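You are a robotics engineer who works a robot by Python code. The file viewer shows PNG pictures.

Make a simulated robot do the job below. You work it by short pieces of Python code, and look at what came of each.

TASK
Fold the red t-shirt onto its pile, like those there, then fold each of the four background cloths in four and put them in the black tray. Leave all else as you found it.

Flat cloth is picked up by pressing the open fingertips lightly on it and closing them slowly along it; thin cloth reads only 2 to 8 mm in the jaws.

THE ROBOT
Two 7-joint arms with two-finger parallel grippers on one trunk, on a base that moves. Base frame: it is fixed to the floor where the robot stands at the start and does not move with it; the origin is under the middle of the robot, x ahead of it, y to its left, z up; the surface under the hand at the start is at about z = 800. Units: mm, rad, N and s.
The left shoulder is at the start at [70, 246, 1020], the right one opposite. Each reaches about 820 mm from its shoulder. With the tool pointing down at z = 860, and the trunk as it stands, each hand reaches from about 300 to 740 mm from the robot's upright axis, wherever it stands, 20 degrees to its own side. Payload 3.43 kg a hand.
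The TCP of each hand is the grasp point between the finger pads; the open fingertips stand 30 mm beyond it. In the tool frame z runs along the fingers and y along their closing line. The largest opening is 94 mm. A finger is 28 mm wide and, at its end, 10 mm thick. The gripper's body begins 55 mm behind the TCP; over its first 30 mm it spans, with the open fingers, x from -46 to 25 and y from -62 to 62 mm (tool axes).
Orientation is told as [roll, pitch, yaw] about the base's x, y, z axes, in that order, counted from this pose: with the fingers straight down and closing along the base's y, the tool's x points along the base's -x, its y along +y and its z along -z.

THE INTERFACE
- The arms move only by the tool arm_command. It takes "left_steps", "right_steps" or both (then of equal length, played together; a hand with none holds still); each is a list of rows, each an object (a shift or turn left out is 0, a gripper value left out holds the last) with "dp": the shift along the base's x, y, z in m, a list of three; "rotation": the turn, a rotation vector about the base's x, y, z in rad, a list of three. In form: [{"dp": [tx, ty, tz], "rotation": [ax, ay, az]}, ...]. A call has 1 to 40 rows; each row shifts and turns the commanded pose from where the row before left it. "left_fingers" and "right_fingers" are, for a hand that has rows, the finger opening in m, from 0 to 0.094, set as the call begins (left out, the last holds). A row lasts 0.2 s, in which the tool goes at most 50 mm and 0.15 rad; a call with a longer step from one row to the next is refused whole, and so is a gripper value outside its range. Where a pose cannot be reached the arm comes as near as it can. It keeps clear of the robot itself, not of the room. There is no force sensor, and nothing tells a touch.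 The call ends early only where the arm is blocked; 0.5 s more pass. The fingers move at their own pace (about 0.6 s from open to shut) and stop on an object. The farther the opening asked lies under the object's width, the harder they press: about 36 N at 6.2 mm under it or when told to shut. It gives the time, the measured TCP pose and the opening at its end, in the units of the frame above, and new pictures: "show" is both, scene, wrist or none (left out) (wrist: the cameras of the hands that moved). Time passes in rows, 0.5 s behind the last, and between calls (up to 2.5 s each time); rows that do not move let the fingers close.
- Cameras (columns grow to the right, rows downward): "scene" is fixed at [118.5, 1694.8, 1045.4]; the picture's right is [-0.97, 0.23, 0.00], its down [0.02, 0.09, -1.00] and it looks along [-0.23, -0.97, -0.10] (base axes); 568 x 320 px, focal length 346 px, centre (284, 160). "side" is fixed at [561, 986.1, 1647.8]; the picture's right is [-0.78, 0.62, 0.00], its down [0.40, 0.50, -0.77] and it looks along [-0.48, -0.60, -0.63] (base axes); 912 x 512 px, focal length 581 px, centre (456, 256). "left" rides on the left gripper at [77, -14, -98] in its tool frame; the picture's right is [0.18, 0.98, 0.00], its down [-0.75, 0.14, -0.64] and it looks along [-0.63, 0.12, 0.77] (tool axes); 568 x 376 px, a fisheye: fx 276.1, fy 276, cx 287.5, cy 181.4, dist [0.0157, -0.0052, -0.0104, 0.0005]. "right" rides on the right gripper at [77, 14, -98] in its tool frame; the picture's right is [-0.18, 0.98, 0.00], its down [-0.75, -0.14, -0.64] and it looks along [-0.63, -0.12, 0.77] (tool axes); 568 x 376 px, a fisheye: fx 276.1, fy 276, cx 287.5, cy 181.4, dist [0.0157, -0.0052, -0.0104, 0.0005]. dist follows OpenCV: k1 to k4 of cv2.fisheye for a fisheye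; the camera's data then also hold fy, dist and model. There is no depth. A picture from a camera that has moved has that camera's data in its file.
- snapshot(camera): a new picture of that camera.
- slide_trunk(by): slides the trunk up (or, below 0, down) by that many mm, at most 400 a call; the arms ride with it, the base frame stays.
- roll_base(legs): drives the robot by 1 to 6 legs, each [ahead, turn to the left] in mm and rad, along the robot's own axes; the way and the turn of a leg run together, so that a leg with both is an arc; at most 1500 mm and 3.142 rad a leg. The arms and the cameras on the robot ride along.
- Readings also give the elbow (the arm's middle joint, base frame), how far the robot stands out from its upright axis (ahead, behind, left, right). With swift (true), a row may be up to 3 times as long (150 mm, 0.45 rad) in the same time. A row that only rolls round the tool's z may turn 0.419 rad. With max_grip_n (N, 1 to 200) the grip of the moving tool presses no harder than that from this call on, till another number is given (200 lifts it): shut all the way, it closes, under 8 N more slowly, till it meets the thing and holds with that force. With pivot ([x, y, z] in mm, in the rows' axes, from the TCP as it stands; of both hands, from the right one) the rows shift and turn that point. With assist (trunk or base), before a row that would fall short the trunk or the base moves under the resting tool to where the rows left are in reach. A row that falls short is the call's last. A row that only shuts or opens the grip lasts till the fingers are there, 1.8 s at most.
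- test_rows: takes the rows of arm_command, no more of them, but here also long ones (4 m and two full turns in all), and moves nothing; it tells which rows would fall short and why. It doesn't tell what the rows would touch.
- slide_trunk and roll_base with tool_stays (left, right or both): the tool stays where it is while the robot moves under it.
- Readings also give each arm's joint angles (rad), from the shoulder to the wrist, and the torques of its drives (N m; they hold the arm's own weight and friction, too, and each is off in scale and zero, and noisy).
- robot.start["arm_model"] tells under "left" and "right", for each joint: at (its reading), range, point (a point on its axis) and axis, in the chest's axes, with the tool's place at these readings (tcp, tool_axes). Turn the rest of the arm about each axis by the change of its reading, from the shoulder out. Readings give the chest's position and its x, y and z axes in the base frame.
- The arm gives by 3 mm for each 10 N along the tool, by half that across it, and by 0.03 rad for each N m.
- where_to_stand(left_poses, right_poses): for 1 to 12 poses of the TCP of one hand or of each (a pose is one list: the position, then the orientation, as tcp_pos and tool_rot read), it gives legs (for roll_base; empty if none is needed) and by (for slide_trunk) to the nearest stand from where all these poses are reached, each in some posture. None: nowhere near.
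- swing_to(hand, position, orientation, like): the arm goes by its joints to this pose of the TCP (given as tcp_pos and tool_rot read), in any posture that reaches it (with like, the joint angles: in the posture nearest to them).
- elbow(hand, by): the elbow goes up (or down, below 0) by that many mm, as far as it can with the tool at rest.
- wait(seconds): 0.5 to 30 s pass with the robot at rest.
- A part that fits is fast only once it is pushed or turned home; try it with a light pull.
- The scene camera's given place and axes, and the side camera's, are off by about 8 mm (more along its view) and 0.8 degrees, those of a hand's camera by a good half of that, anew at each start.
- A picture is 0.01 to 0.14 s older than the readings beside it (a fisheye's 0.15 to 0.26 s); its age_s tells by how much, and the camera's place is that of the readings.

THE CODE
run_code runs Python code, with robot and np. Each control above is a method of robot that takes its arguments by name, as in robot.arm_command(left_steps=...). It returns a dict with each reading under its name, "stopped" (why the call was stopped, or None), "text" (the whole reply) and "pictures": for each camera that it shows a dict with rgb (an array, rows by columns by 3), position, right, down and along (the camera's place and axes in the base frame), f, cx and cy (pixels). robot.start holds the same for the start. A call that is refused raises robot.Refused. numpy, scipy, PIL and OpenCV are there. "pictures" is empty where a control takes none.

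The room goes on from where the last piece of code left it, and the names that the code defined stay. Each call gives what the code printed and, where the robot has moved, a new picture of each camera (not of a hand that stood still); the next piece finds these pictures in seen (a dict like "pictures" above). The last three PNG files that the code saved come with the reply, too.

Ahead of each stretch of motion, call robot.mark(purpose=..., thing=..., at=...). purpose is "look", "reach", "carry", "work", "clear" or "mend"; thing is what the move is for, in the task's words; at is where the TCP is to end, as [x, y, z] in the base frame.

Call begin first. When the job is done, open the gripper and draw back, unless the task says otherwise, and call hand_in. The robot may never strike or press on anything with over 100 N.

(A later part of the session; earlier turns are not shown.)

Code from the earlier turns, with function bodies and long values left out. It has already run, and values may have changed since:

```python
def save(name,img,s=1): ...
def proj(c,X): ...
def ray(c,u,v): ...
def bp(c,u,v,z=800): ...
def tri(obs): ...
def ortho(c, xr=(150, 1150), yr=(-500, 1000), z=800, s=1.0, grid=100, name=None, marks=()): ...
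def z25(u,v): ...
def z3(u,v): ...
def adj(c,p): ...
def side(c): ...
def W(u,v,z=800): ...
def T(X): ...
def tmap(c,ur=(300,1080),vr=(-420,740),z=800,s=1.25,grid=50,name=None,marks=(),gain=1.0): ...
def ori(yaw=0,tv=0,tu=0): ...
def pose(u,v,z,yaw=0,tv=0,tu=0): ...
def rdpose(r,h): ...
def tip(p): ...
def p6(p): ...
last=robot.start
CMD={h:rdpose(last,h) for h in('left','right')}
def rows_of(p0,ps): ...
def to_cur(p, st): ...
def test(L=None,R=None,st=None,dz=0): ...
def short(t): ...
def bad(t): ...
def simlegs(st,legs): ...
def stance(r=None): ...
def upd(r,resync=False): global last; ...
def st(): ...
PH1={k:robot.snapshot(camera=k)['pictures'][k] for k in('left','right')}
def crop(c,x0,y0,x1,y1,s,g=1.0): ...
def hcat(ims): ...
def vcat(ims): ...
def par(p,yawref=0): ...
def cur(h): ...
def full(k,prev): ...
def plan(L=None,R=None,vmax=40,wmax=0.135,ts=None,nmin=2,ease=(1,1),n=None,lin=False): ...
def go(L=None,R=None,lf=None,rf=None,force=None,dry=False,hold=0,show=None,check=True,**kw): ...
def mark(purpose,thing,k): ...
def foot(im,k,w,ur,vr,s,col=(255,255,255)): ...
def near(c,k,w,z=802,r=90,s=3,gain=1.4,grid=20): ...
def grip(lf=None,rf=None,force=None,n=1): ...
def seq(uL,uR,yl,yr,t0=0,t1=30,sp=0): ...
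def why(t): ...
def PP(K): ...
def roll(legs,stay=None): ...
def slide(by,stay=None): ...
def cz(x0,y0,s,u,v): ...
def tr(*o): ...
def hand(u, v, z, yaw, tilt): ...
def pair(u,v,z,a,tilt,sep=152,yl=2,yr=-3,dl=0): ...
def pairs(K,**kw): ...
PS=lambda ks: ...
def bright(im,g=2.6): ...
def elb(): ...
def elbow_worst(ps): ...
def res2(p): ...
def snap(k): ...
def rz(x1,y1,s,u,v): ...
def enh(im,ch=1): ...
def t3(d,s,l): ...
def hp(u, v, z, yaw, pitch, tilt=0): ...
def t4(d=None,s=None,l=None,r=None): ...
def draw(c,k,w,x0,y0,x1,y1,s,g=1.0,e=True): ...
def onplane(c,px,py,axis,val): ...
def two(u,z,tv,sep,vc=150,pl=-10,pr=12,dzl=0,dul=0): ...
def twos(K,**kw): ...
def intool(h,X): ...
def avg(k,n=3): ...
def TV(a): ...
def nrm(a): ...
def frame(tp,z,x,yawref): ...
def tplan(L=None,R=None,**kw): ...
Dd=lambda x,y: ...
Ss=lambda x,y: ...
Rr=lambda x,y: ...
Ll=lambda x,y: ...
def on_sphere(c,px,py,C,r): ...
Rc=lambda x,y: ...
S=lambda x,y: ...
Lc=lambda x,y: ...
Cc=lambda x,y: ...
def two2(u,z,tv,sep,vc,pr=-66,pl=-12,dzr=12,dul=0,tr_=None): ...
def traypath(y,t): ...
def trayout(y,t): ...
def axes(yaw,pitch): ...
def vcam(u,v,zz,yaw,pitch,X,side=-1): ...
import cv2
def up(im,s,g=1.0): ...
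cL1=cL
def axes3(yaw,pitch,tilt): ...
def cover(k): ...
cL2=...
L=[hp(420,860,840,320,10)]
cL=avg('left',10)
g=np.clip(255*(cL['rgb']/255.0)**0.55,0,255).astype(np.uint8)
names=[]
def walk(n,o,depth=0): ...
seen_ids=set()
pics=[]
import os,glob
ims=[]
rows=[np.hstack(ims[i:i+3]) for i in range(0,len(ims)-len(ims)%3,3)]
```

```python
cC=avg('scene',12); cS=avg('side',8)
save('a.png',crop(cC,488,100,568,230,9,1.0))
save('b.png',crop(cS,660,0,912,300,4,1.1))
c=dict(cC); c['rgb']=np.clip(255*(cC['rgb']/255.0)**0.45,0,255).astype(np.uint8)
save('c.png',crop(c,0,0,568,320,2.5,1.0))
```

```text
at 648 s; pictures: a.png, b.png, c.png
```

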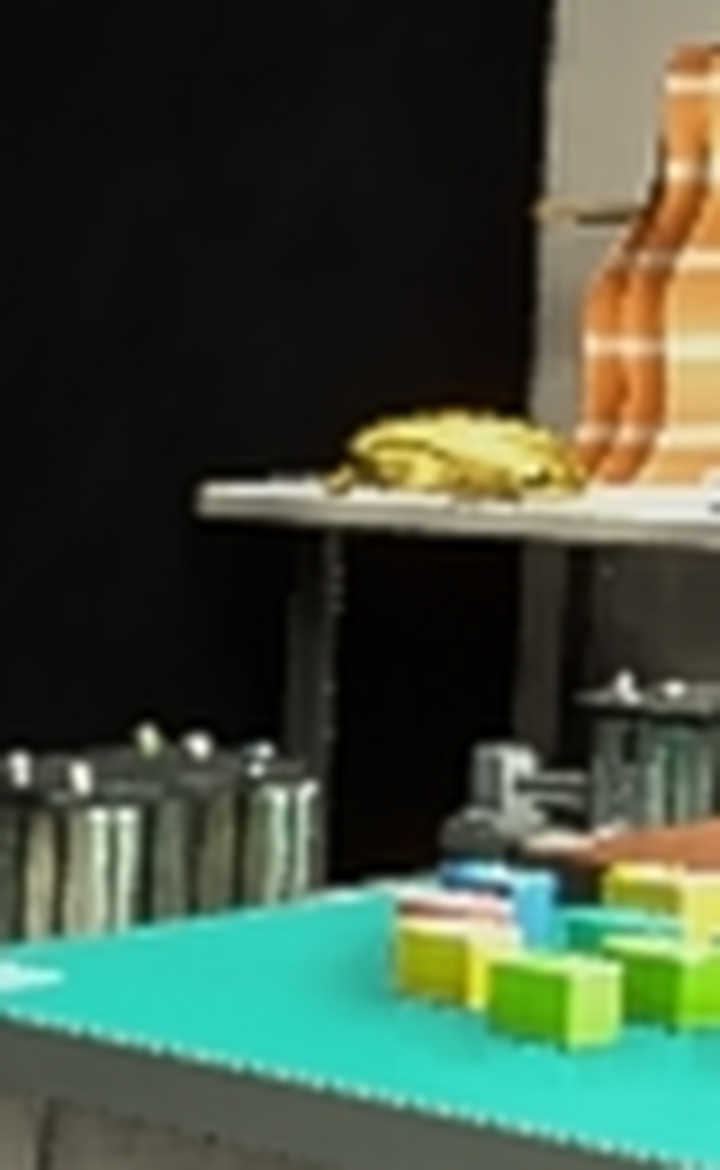

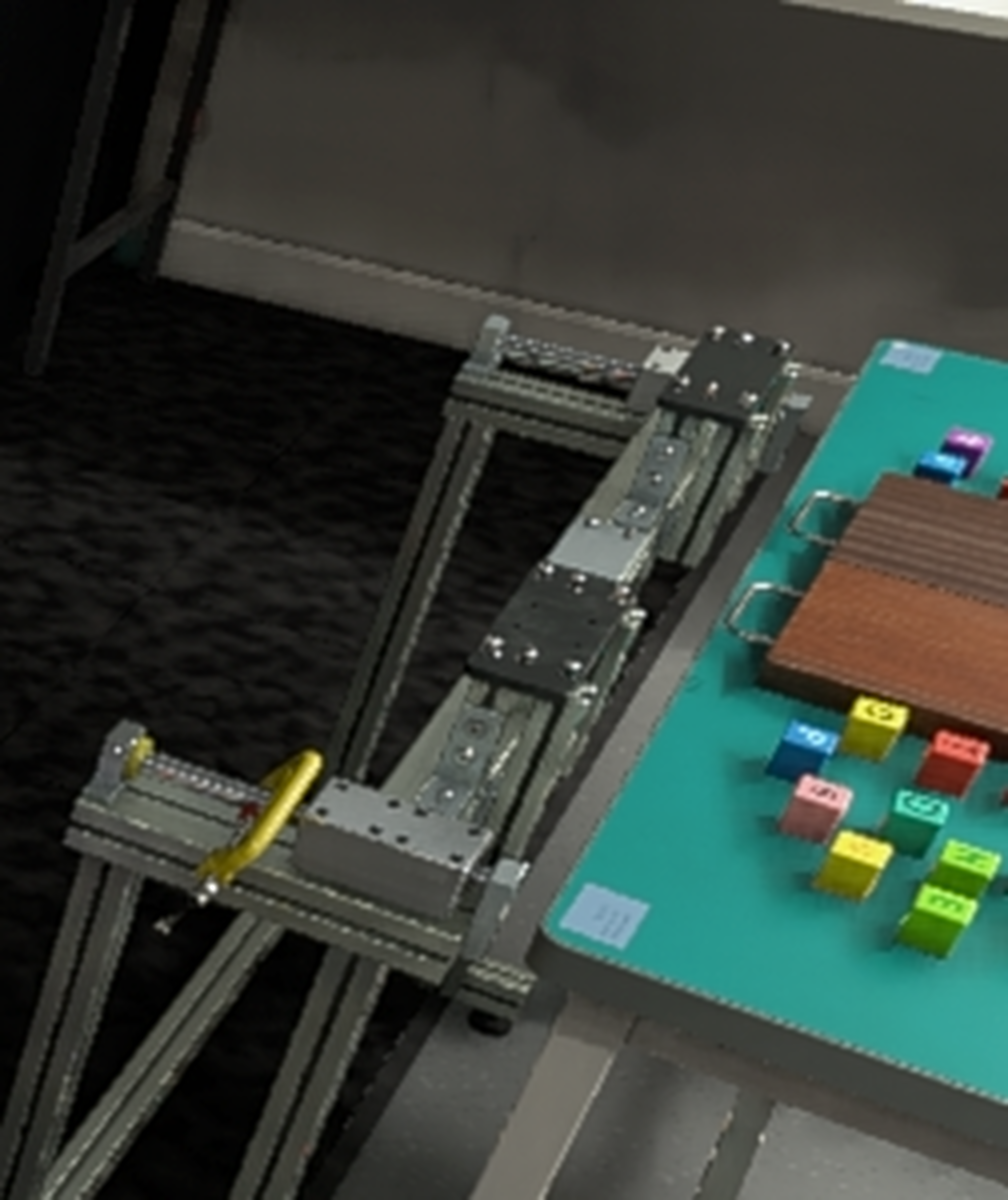

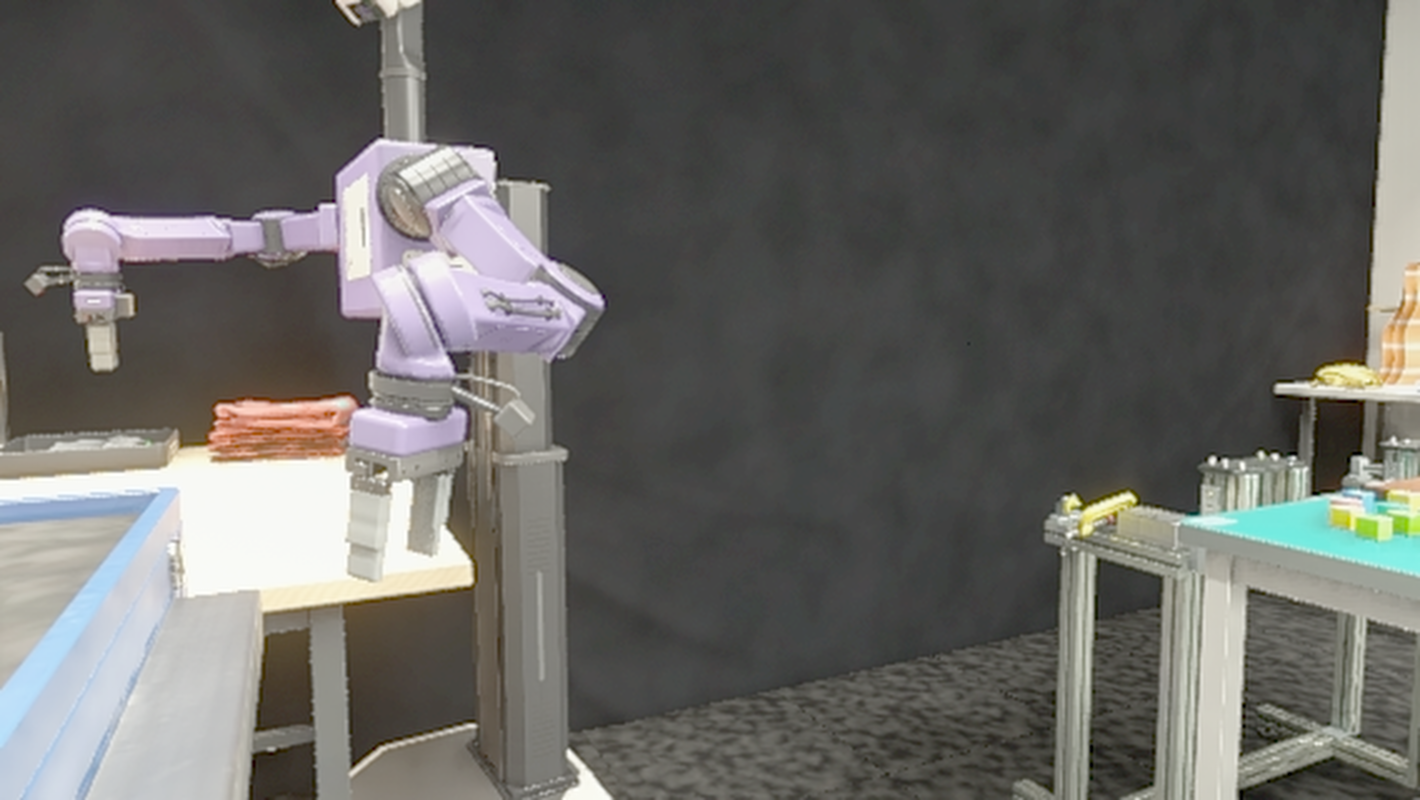

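```python
a=tmap(cL1,ur=(520,960),vr=(1400,1900),z=975,s=1.6,grid=50,gain=1.4)
b=tmap(PH1['left'],ur=(580,1020),vr=(300,740),z=815,s=1.6,grid=50,gain=1.2)
save('a.png',hcat([a,b]))
```

```text
at 648 s; pictures: a.png
```

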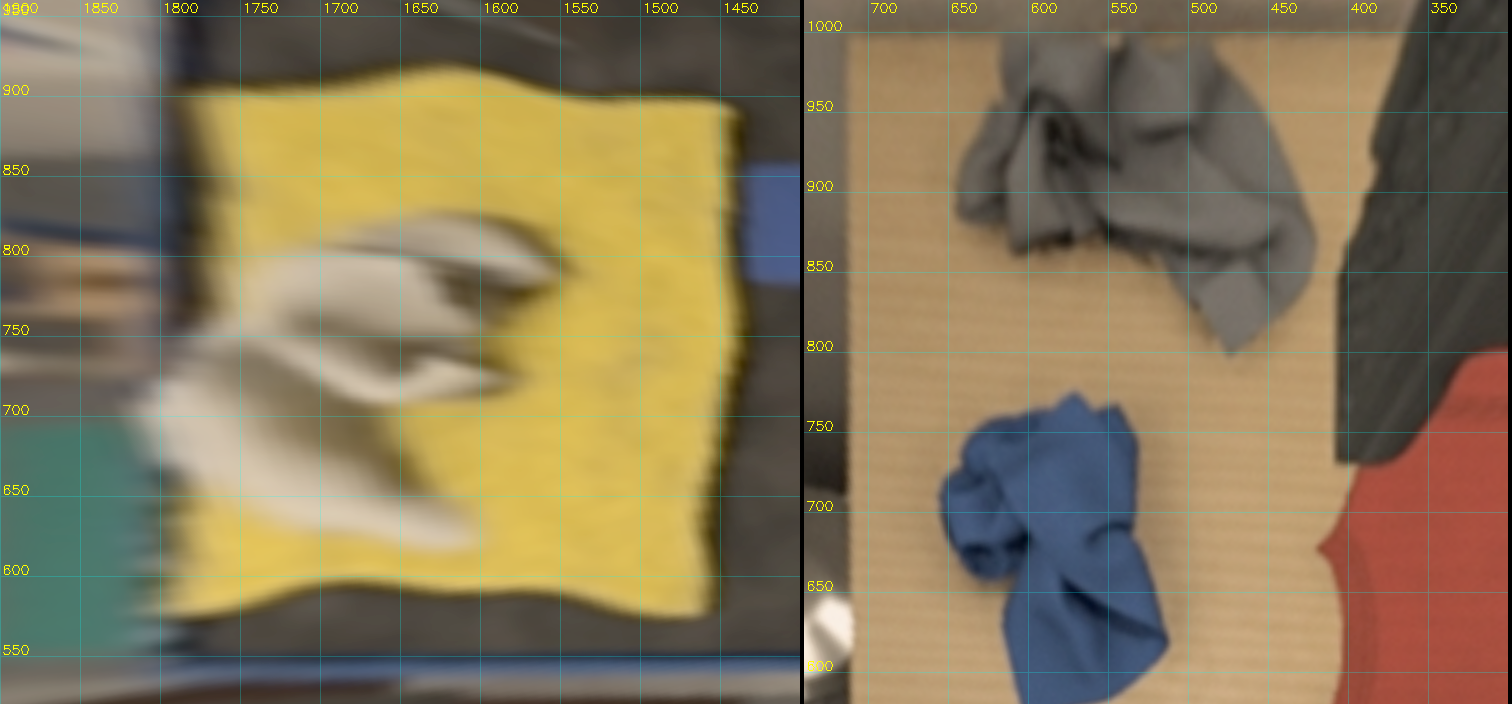

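```python
print(last['text'][:1800])
for n,p in [('teal leg foot',(733,411)),('rig foot near',(717,371)),('rig foot far',(614,311)),('rig foot 2',(783,256))]:
    print(n,np.round(onplane(cS,*p,2,0)))
print('teal corner',tr((cS,(797,236)),(cC,(472,208))))
print('rig corner',tr((cS,(679,207)),(cC,(419,210))))
c=dict(cL2); c['rgb']=np.clip(255*(cL2['rgb']/255.0)**0.6,0,255).astype(np.uint8)
c1=dict(cL1); c1['rgb']=np.clip(255*(cL1['rgb']/255.0)**0.6,0,255).astype(np.uint8)
save('a.png',hcat([tmap(c,ur=(-1200,1000),vr=(-500,2600),z=0,s=0.28,grid=200),tmap(c1,ur=(-1200,1000),vr=(-500,2600),z=0,s=0.28,grid=200)]))
```

```text
clock: 648.5
left_tcp_pos: [218.0, 932.2, 875.1]
left_tool_rot: [0.002, -0.172, -0.482]
left_grip_width: 70.2
left_joint angles: [2.606, 2.321, 0.932, 1.312, 0.424, 1.981, 0.88]
left_joint torques: [0.77, -13.46, 7.36, 5.45, 0.21, 0.19, 0.02]
left_elbow: [71.4, 633.6, 1062.0]
right_tcp_pos: [821.7, -18.4, 1006.4]
right_tool_rot: [0.105, 0.001, -2.927]
right_grip_width: 19.8
right_joint angles: [1.593, 1.26, 1.452, 1.794, 0.88, 1.868, 0.068]
right_joint torques: [12.72, -0.15, 7.79, 0.23, -0.13, -0.07, -0.04]
right_elbow: [581.8, -233.1, 1222.6]
left joints allow a turn about the tool's z of: [4.189, -2.443]
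trunk travel left (down, up): [-805.0, 35.0]
robot x, y, heading: [236.5, 187.2, 0.335]
stands out: [590.0, 272.0, 789.0, 580.0]
chest position: [235.1, 187.1, 1229.1]
chest axes: [[0.9431, 0.3326, -0.0001], [-0.3326, 0.9431, 0.0], [0.0002, 0.0, 1.0]]
teal leg foot [-710.  830.    0.]
rig foot near [-844.  729.    0.]
rig foot far [-891.  305.    0.]
rig foot 2 [-1656.   730.     0.]
teal corner (array([-664.1,  787.8,  749.2]), array([5.6, 5.6]))
rig corner (array([-733. ,  476.6,  667.2]), array([7.5, 7.5]))
at 648 s; pictures: a.png
```

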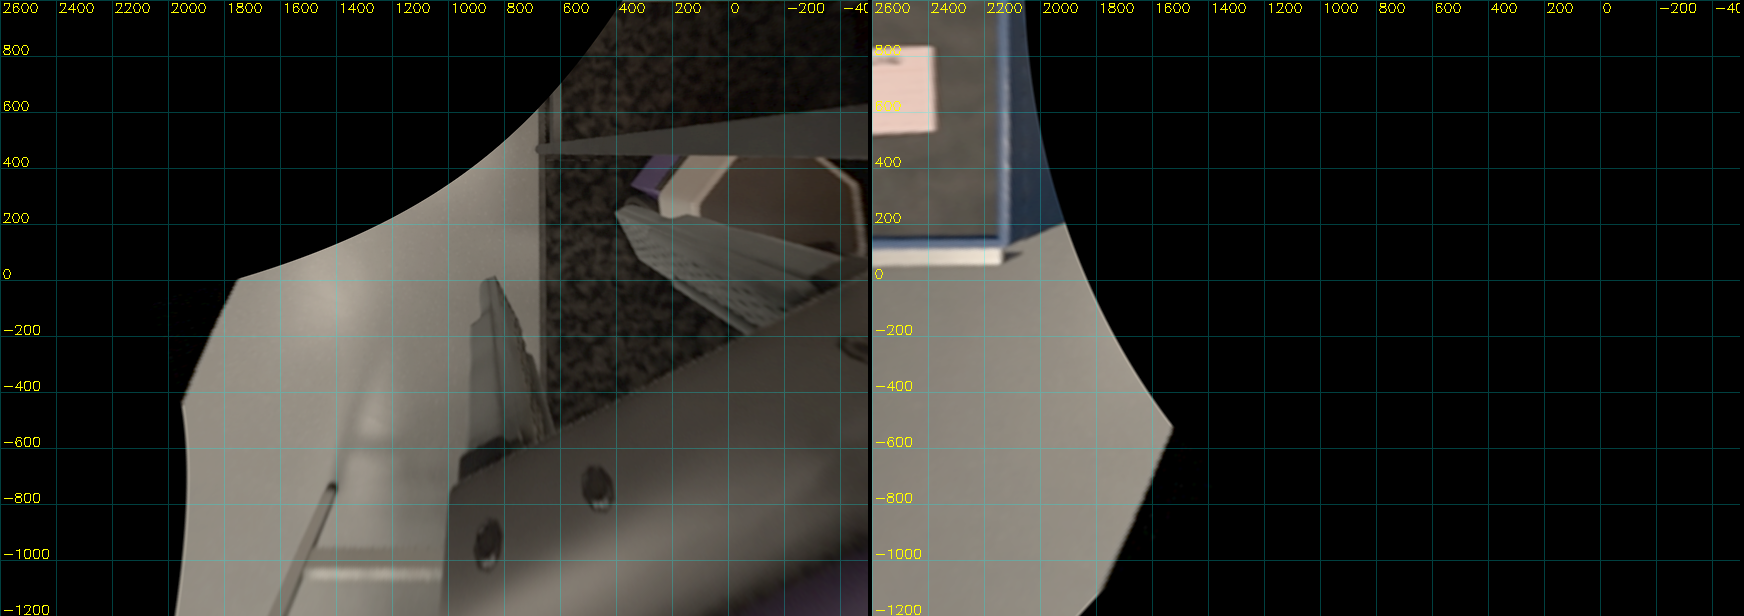

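```python
L=[hp(480,800,1000,265,5),hp(660,560,1160,185,0),hp(830,300,1210,105,0)]
R=[hp(770,-120,1100,-180,0,3),hp(730,-40,1200,-180,0)]
print(tplan(L,R))
def sim(legs,p=(271.5,131.3,0.116)):
    u,v,h=p; out=[]
    for d,t in legs:
        for i in range(20):
            h+=t/40; u+=d/20*np.cos(h); v+=d/20*np.sin(h); h+=t/40; out.append((u,v,h))
        print(np.round([u,v]),round(np.degrees(h)))
    o=np.array(out)
    print('min dist to table leg',np.hypot(o[:,0]-470,o[:,1]-665).min().round(),' to cabinet',min([np.hypot(max(515-a,0),max(1090-b,0)) for a,b,_ in out]).round(),' min v',o[:,1].min().round())
    return o
legs=[(-380,0.62),(260,0.84),(930,0),(330,-1.28)]
o=sim(legs)
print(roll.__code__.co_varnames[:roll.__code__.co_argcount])
```

```text
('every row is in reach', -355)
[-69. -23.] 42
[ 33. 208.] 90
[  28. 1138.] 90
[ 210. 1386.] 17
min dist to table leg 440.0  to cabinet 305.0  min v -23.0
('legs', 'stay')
at 648 s; pictures: scene, side
```

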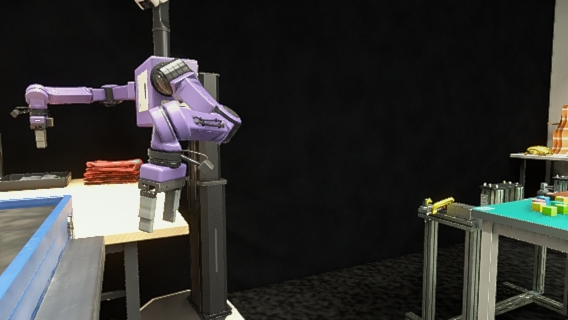

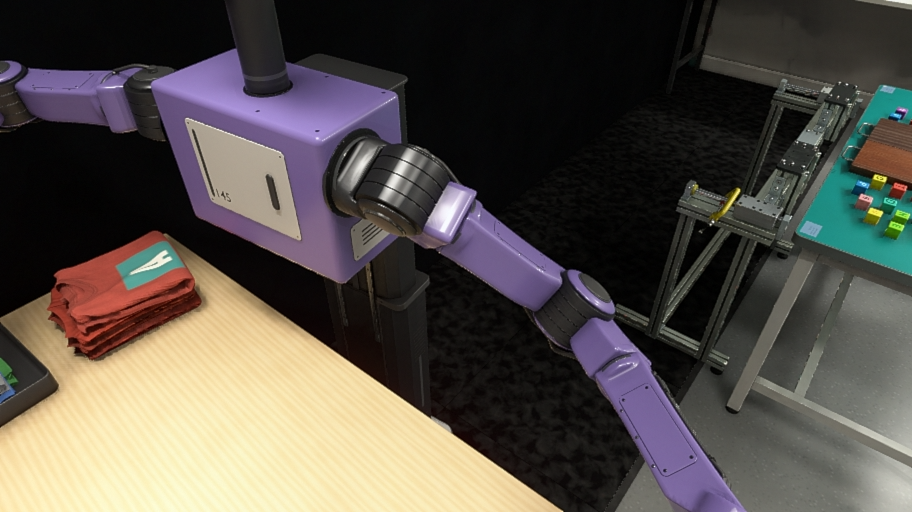

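```python
mark('look','fourth background cloth (white heap on the cabinet)',hp(680,1640,1210,115,0))
go(L,R,lf=60,rf=44)
st(); elb(); print([l for l in last['text'].split('\n') if 'stands' in l])
o=sim([(-380,0.62),(260,0.84),(1000,0),(240,-1.28)])
```

```text
left tip [ 830.1  296.1 1215.6] cmd [ 830.  300. 1210.] rot err 0.005 grip 60.0 q [ 2.05  0.3   1.41  1.08  1.19  2.23 -1.45]
right tip [ 730.   -39.2 1201.4] cmd [ 730.  -40. 1200.] rot err 0.003 grip 43.8 q [1.97 0.98 1.67 1.9  0.99 2.44 0.17]
stance [271.52 131.35   0.12] chest z 1228.9 stopped None t 655.0
elbows [ 557.  472. 1353.] [ 565. -305. 1299.]
['stands out: [629.0, 272.0, 378.0, 539.0]']
[-69. -23.] 42
[ 33. 208.] 90
[  27. 1208.] 90
[ 160. 1388.] 17
min dist to table leg 440.0  to cabinet 355.0  min v -23.0
at 655 s; pictures: scene, right, left, side
```

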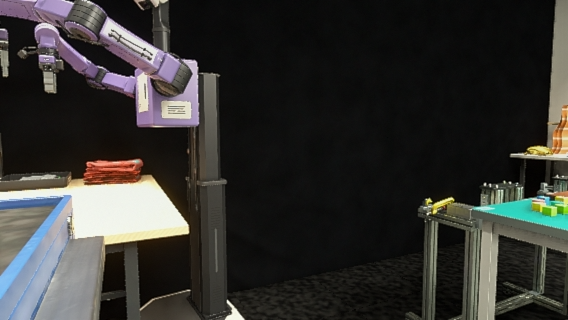

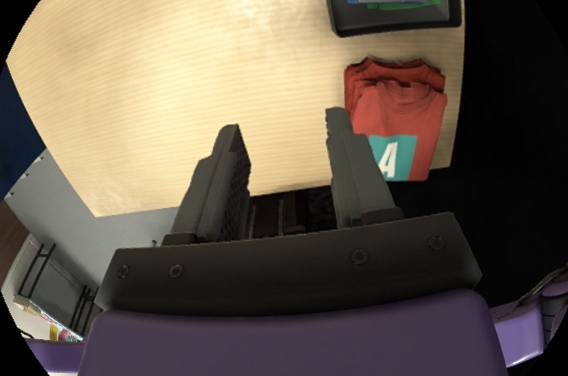

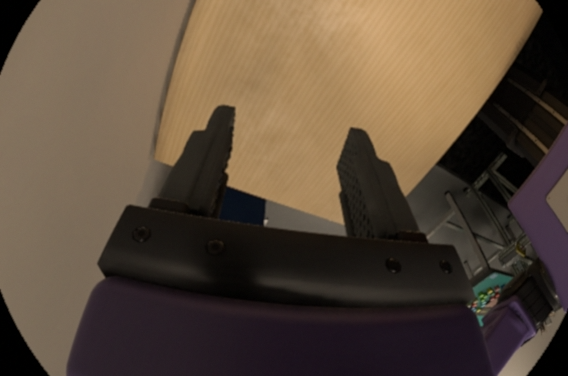

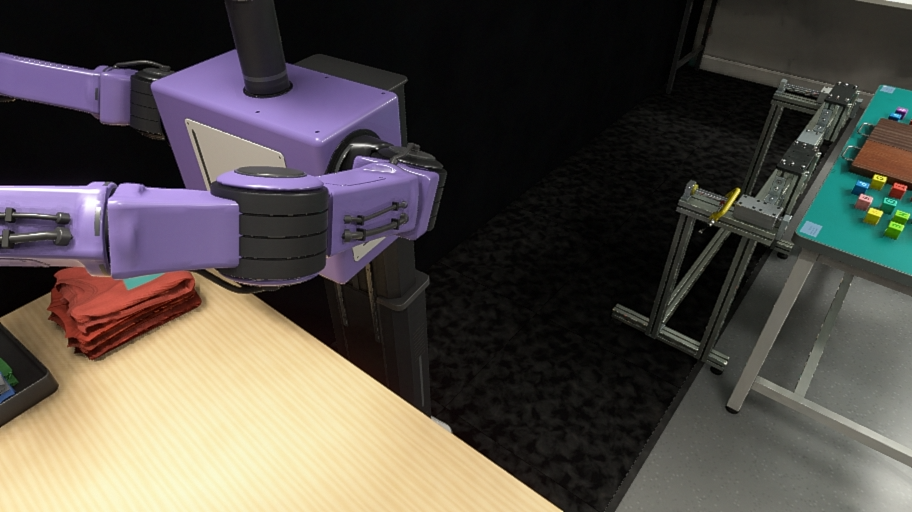

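```python
roll([[-380,0.62],[260,0.84],[700,0]],None)
st(); elb()
cL=avg('left'); cR=avg('right'); cS=avg('side'); cC=avg('scene')
save('a.png',hcat([crop(cL,0,0,568,376,1.6,1.6),crop(cR,0,0,568,376,1.6,1.2)]))
```

```text
left tip [ -85.4 1470.2 1213.6] cmd [ -85.4 1470.2 1213.6] rot err 0.000 grip 60.0 q [ 2.05  0.31  1.41  1.08  1.19  2.22 -1.44]
right tip [ 238.3 1334.9 1199.6] cmd [ 238.3 1334.9 1199.6] rot err 0.000 grip 43.8 q [1.97 0.98 1.68 1.9  1.   2.44 0.17]
stance [ 20.44 896.88   1.58] chest z 1225.2 stopped None t 663.8
elbows [-293. 1217. 1350.] [ 487. 1143. 1301.]
at 664 s; pictures: scene, right, left, side, a.png
```

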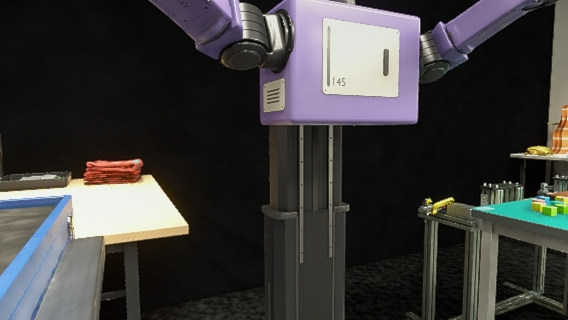

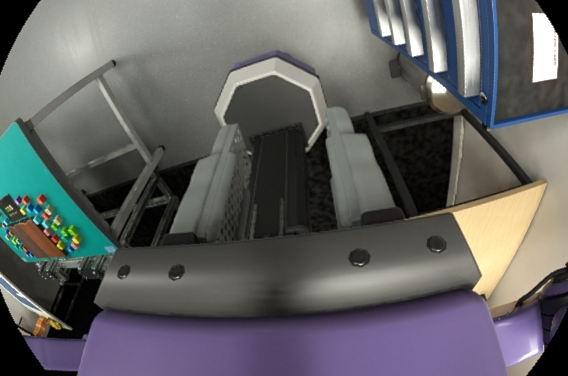

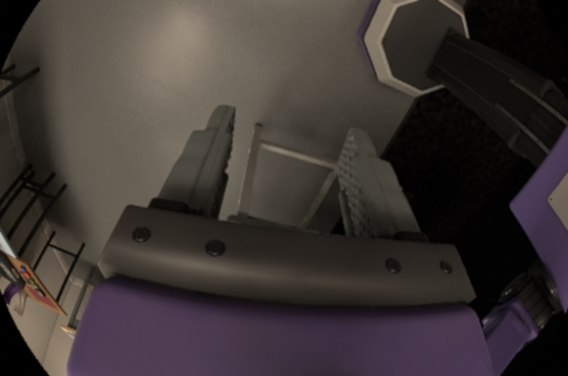

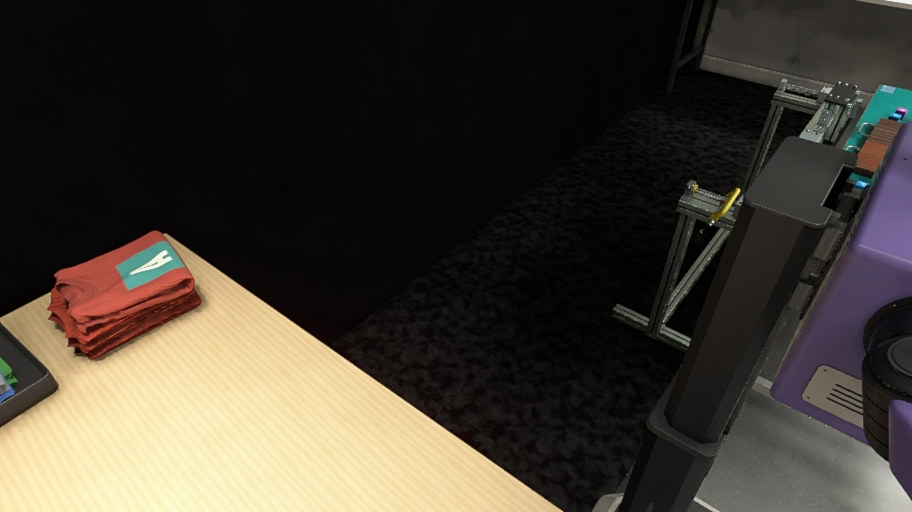

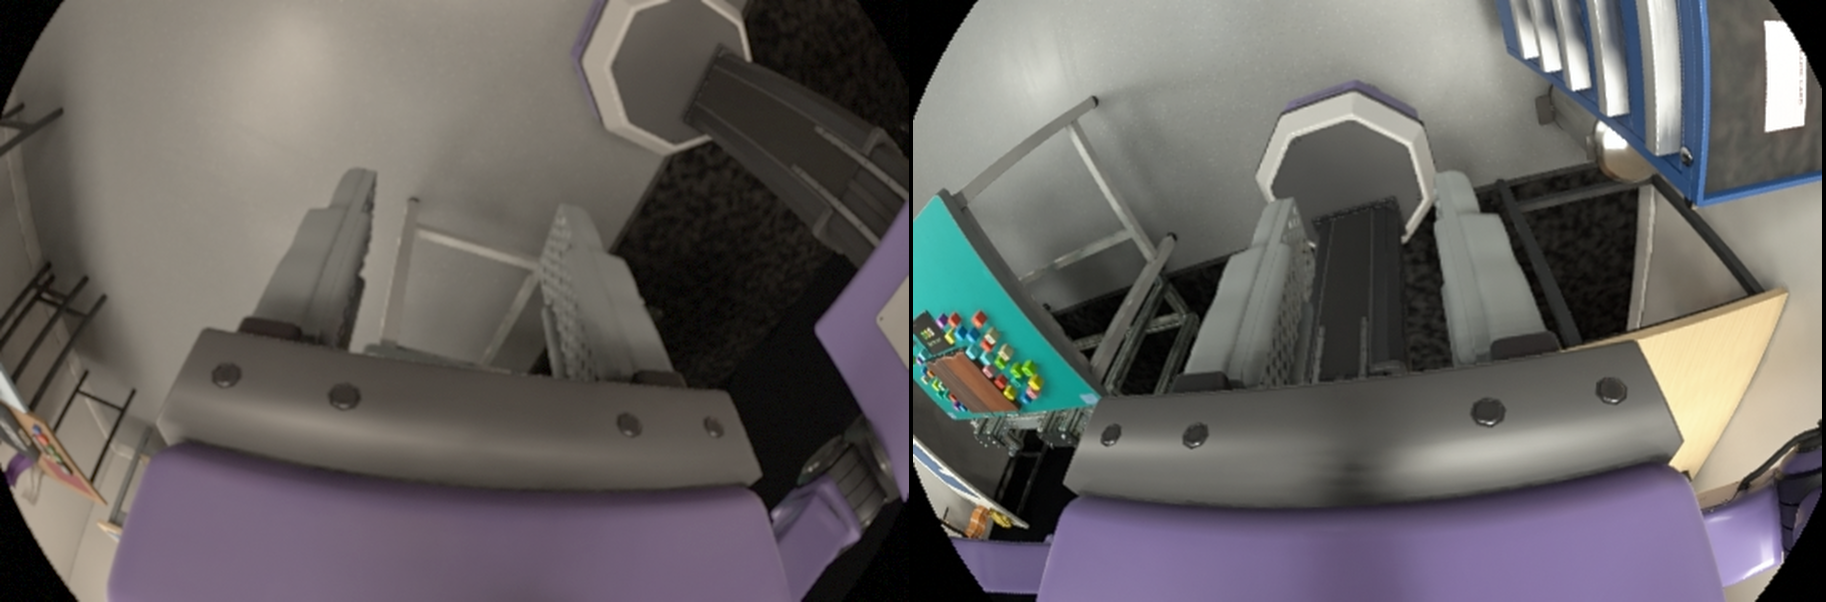

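```python
roll([[310,0],[240,-1.29]],None)
st(); elb()
cL=avg('left',8); cR=avg('right',4)
save('a.png',tmap(cL,ur=(520,980),vr=(1400,1860),z=980,s=2.2,grid=50,gain=1.15))
save('b.png',crop(cL,150,0,420,170,5,1.15))
```

```text
left tip [ 673.2 1632.  1210.3] cmd [ 673.2 1632.  1210.3] rot err 0.000 grip 60.0 q [ 2.05  0.31  1.41  1.08  1.19  2.22 -1.44]
right tip [ 627.4 1286.4 1198.1] cmd [ 627.4 1286.4 1198.1] rot err 0.000 grip 43.8 q [1.97 0.98 1.67 1.89 1.   2.44 0.18]
stance [ 148.37 1381.46    0.28] chest z 1224.3 stopped None t 669.6
elbows [ 376. 1766. 1354.] [ 507.  993. 1300.]
at 670 s; pictures: scene, right, left, side, a.png, b.png
```

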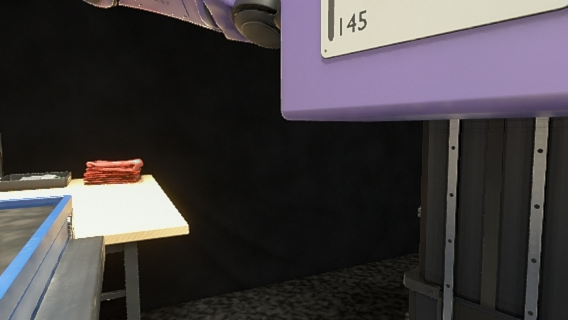

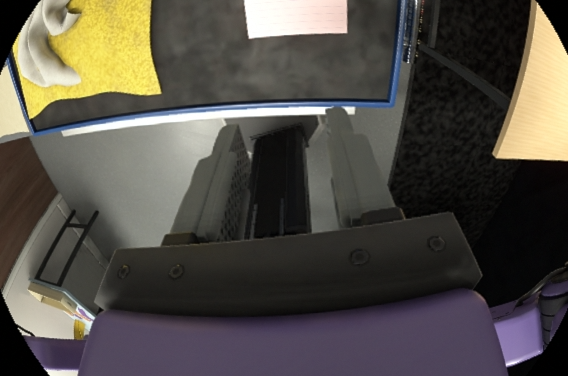

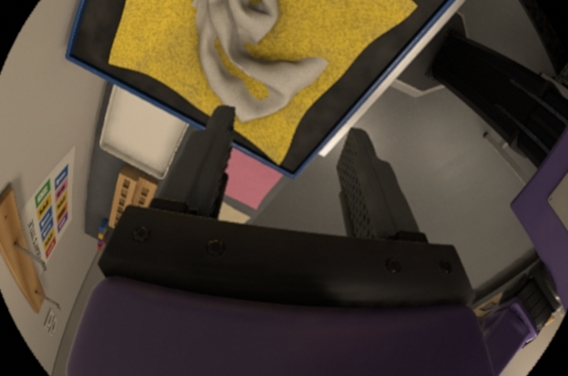

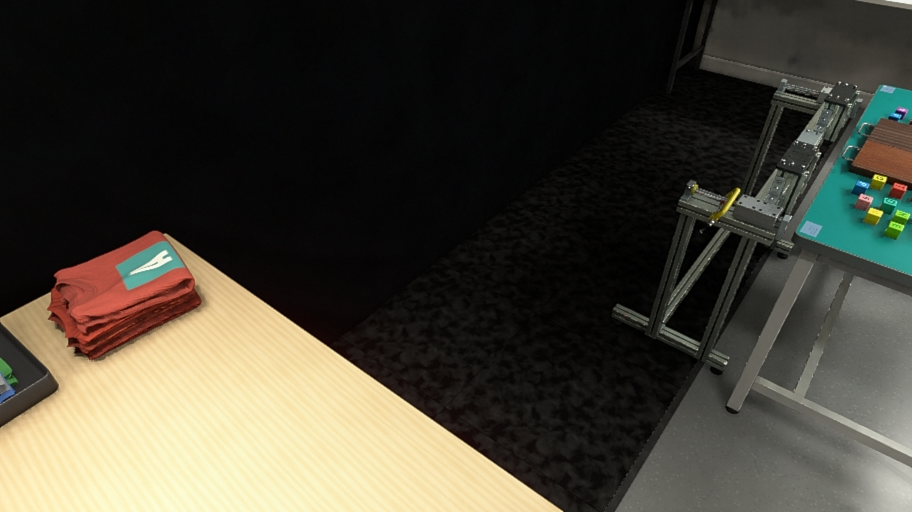

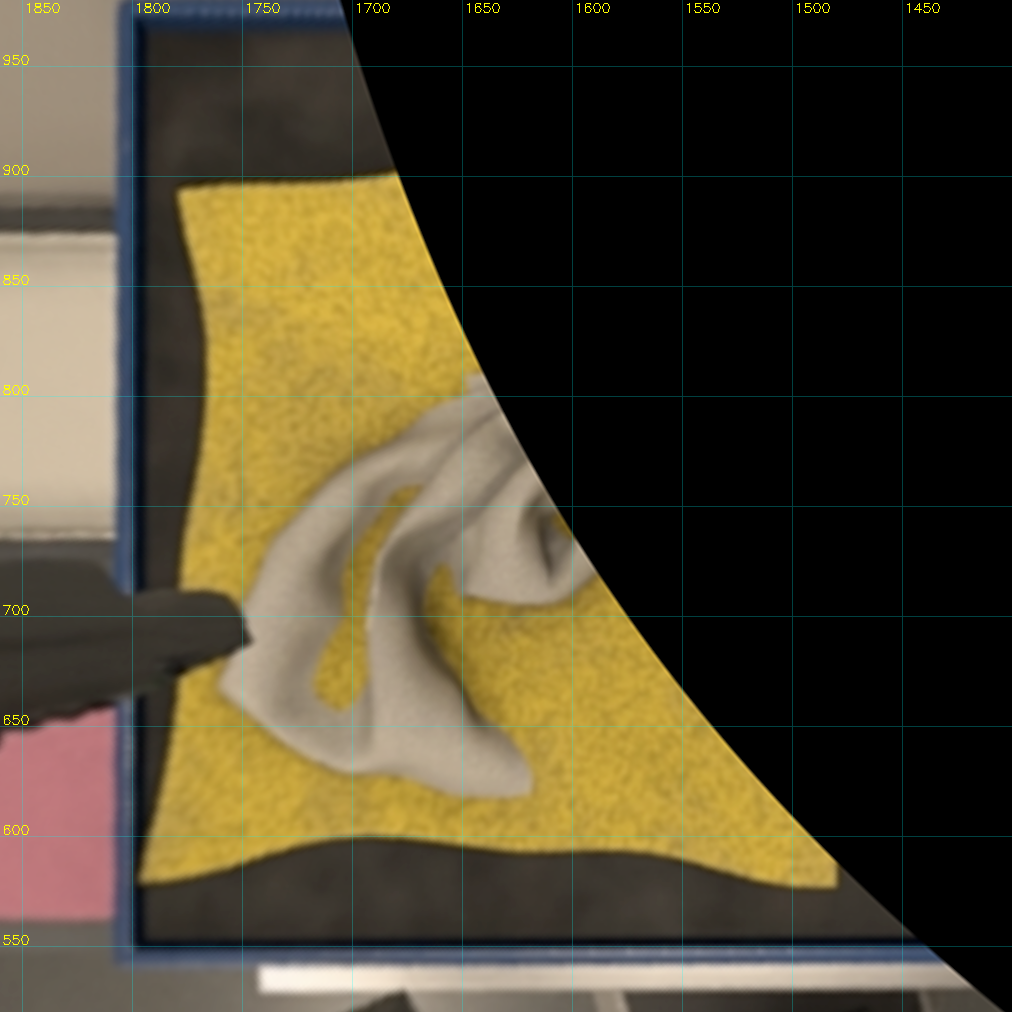

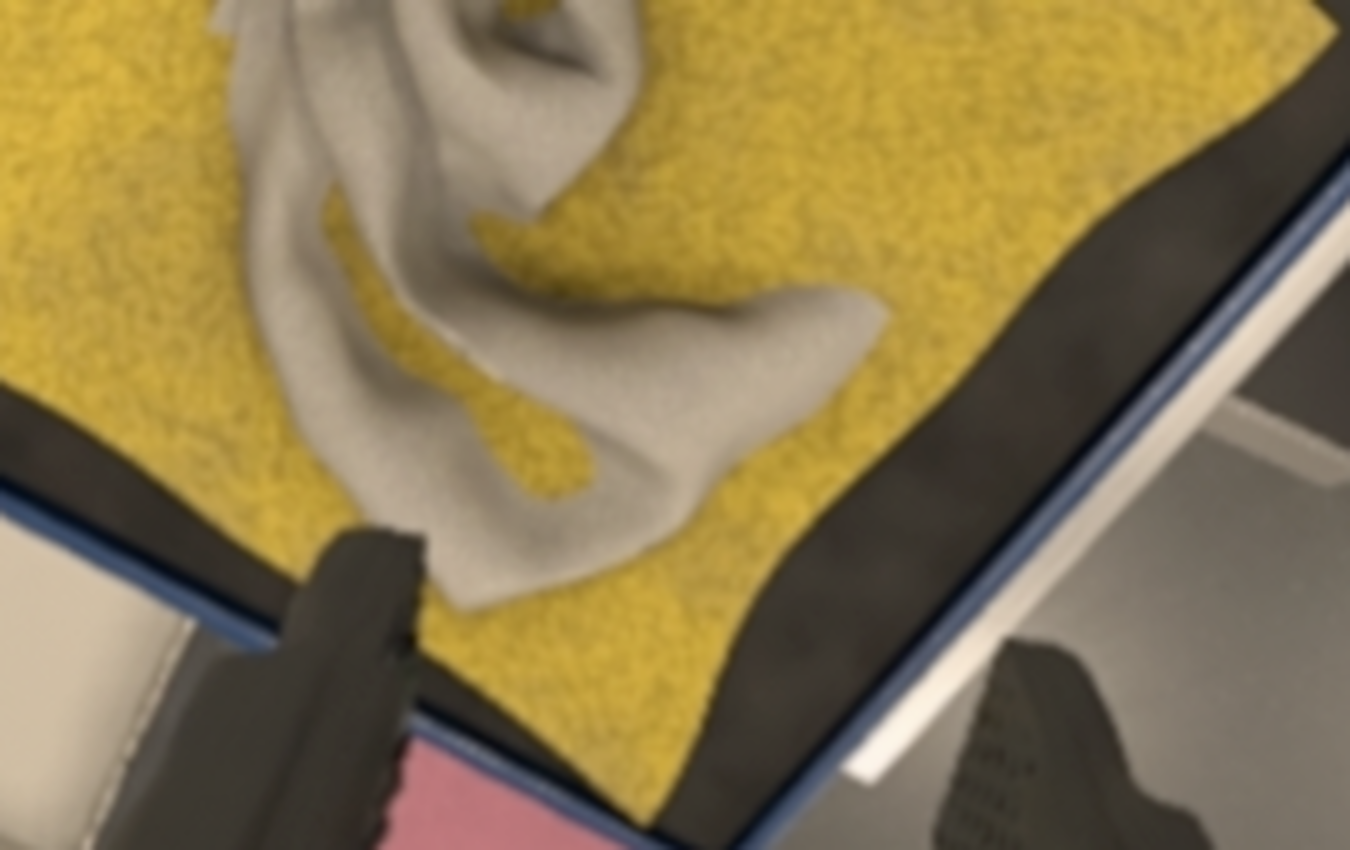

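```python
save('a.png',hcat([crop(cR,0,0,200,150,5,1.0)]))
save('b.png',crop(cL,380,0,480,80,8,1.2))
# yellow corners and white tail in the left (now), right (now) and earlier left pictures
print('yellow near corner',tr((cL,(417.6,6.5)),(cR,(161,94.5)),(cL1,(353,107))))
print('yellow far corner',tr((cL,(279.6,165.3)),(cR,(29,120)),(cL1,(337,144))))
print('white tail',tr((cL,(327.5,62)),(cR,(81,82)),(cL1,(331,125))))
```

```text
yellow near corner (array([ 573.1, 1476.5,  967.9]), array([2.4, 3.5, 1.7]))
yellow far corner (array([ 575.1, 1799.7,  972.7]), array([1.1, 4.3, 3.4]))
white tail (array([ 617.8, 1619. ,  970.3]), array([1.6, 4.4, 3.3]))
at 670 s; pictures: a.png, b.png
```

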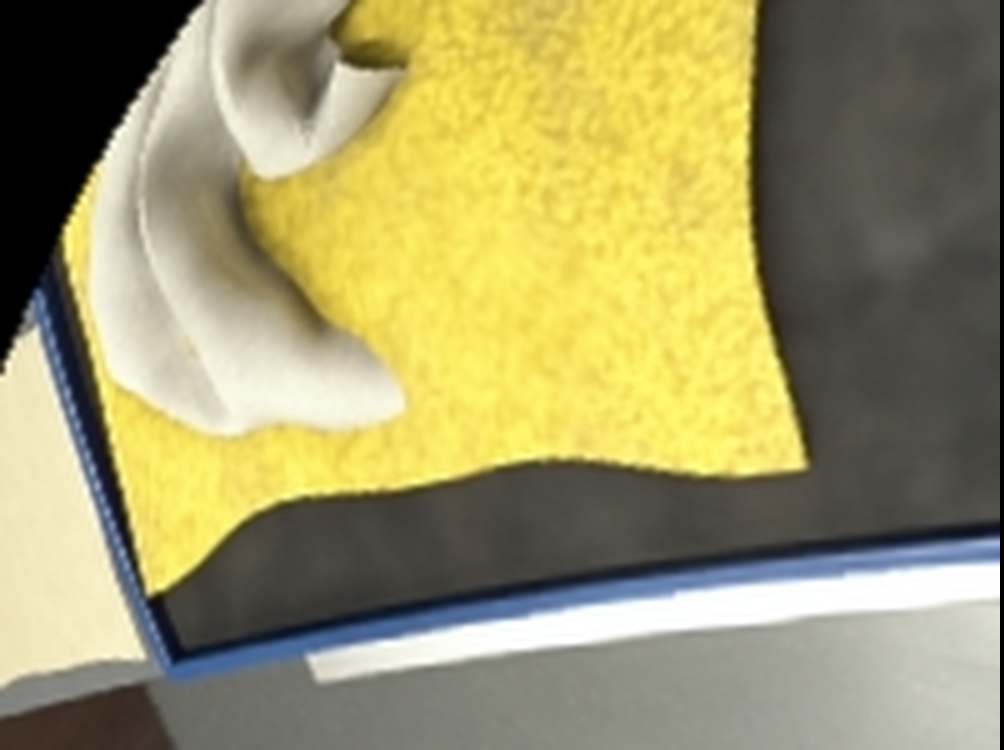

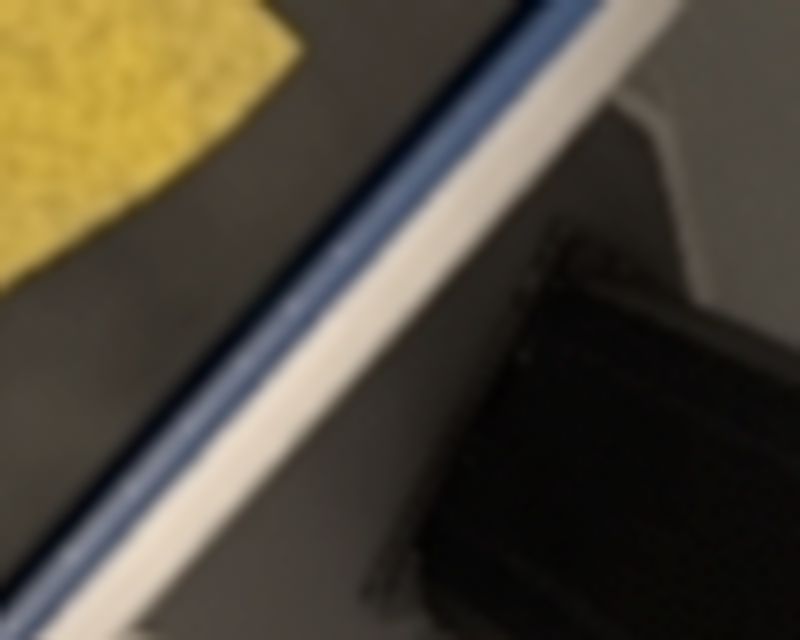

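```python
L=[hp(690,1660,1130,150,0),hp(700,1678,1050,182,0)]
t=tplan(L,None); print(t)
if t[0].startswith('every'):
    mark('reach','white cloth',hp(700,1678,978,182,0))
    go(L,None)
st()
cLa=cL; cL=avg('left',10)
save('a.png',crop(cL,100,0,480,230,4,1.1))
```

```text
('every row is in reach', None)
left tip [ 698.4 1678.9 1055.3] cmd [ 700. 1678. 1050.] rot err 0.003 grip 60.0 q [ 1.7   0.41  1.5   1.14  1.04  1.96 -0.16]
right tip [ 627.1 1286.8 1197.6] cmd [ 627.4 1286.4 1198.1] rot err 0.002 grip 43.8 q [1.97 0.98 1.67 1.89 1.   2.44 0.18]
stance [ 148.37 1381.46    0.28] chest z 1224.2 stopped None t 672.9
at 673 s; pictures: scene, left, side, a.png
```

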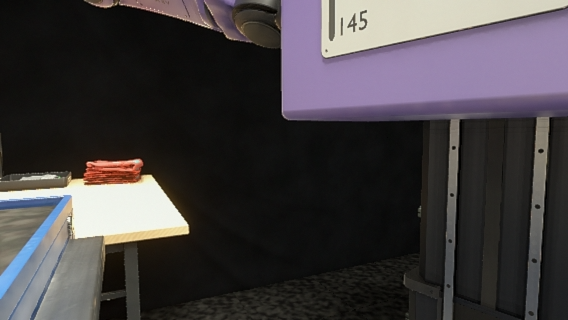

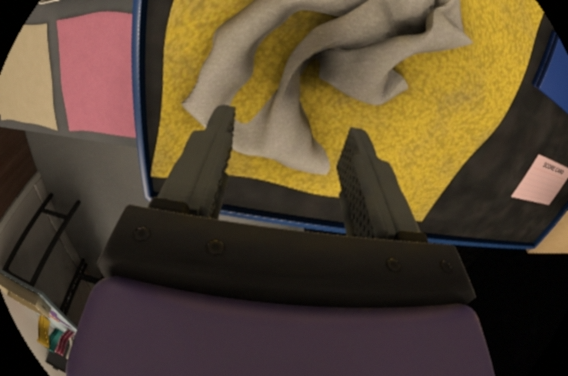

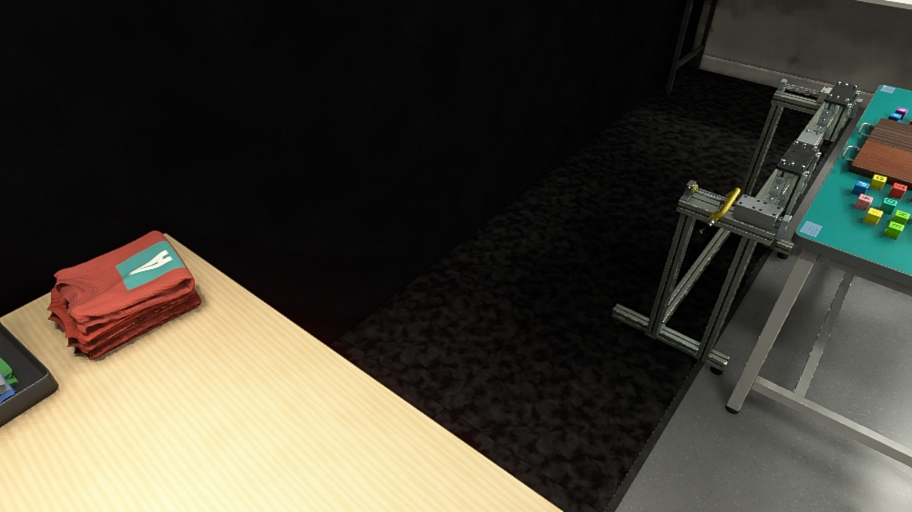

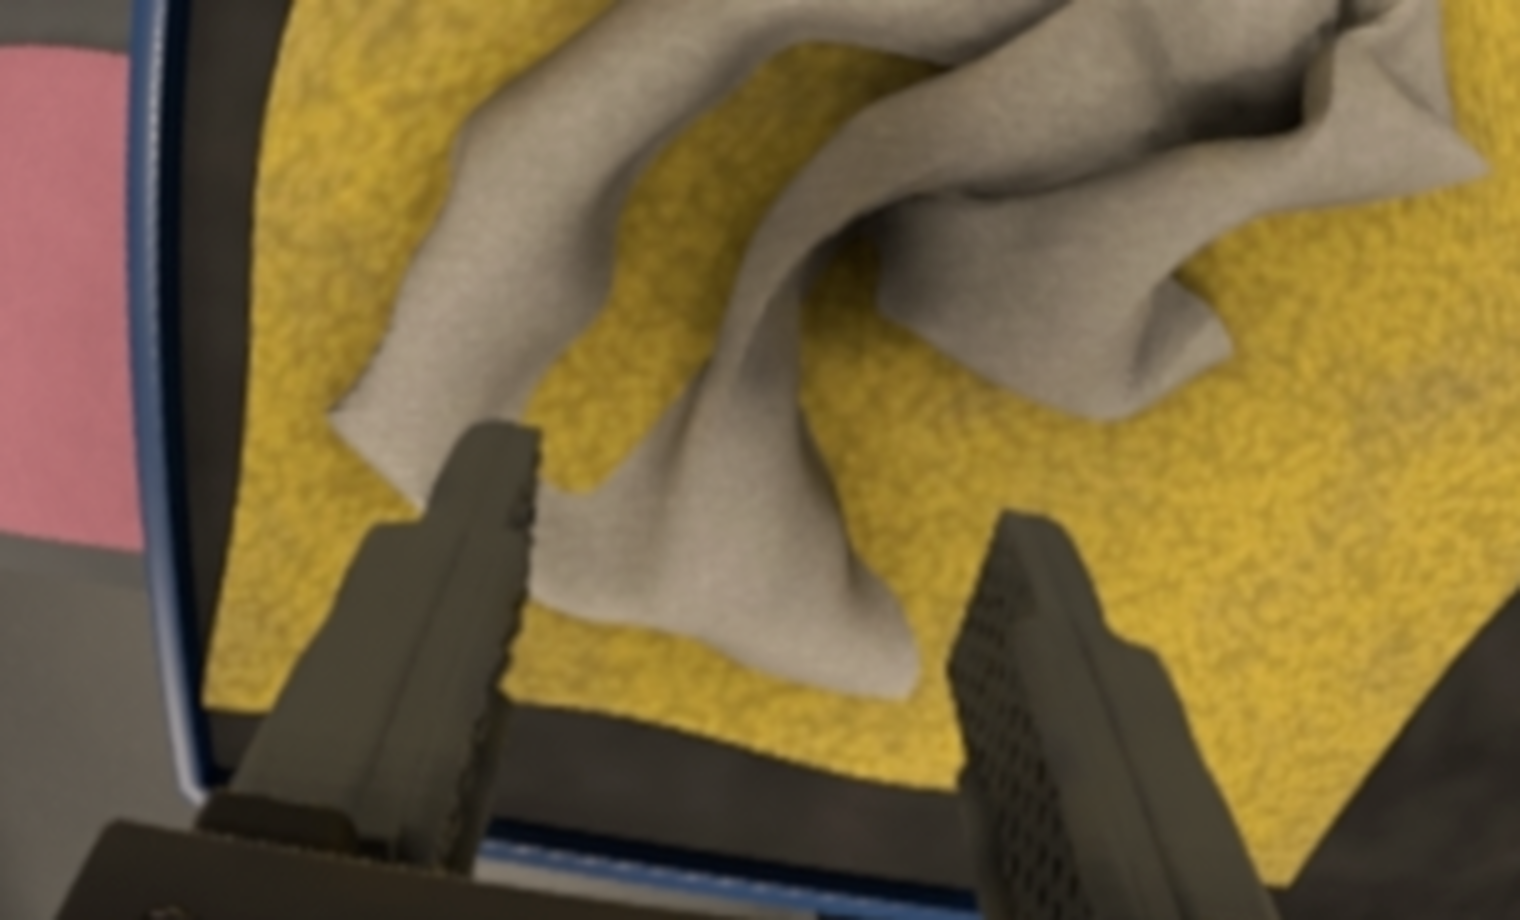

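```python
print(st())
a=robot.snapshot(camera='left')['pictures']['left']; b=robot.snapshot(camera='side')['pictures']['side']; c=robot.snapshot(camera='right')['pictures']['right']
save('a.png',cv2.resize(a['rgb'],None,fx=2,fy=2,interpolation=cv2.INTER_CUBIC)); save('b.png',b['rgb']); save('c.png',cv2.resize(c['rgb'],None,fx=2,fy=2,interpolation=cv2.INTER_CUBIC))
print(CMD)
```

```text
left tip [ 698.4 1678.9 1055.3] cmd [ 700. 1678. 1050.] rot err 0.003 grip 60.0 q [ 1.7   0.41  1.5   1.14  1.04  1.96 -0.16]
right tip [ 627.1 1286.8 1197.6] cmd [ 627.4 1286.4 1198.1] rot err 0.002 grip 43.8 q [1.97 0.98 1.67 1.89 1.   2.44 0.18]
stance [ 148.37 1381.46    0.28] chest z 1224.2 stopped None t 672.9
None
{'left': (array([ 318.73, 1790.  , 1080.  ]), Rotation.from_matrix(array([[ 0.97,  0.25,  0.  ],
                            [ 0.25, -0.97, -0.  ],
                            [-0.  ,  0.  , -1.  ]]))), 'right': (array([ 333. , 1391.8, 1228.1]), Rotation.from_matrix(array([[ 0.93,  0.37, -0.  ],
                            [ 0.37, -0.93,  0.01],
                            [ 0.  , -0.01, -1.  ]])))}
at 673 s; pictures: a.png, b.png, c.png
```

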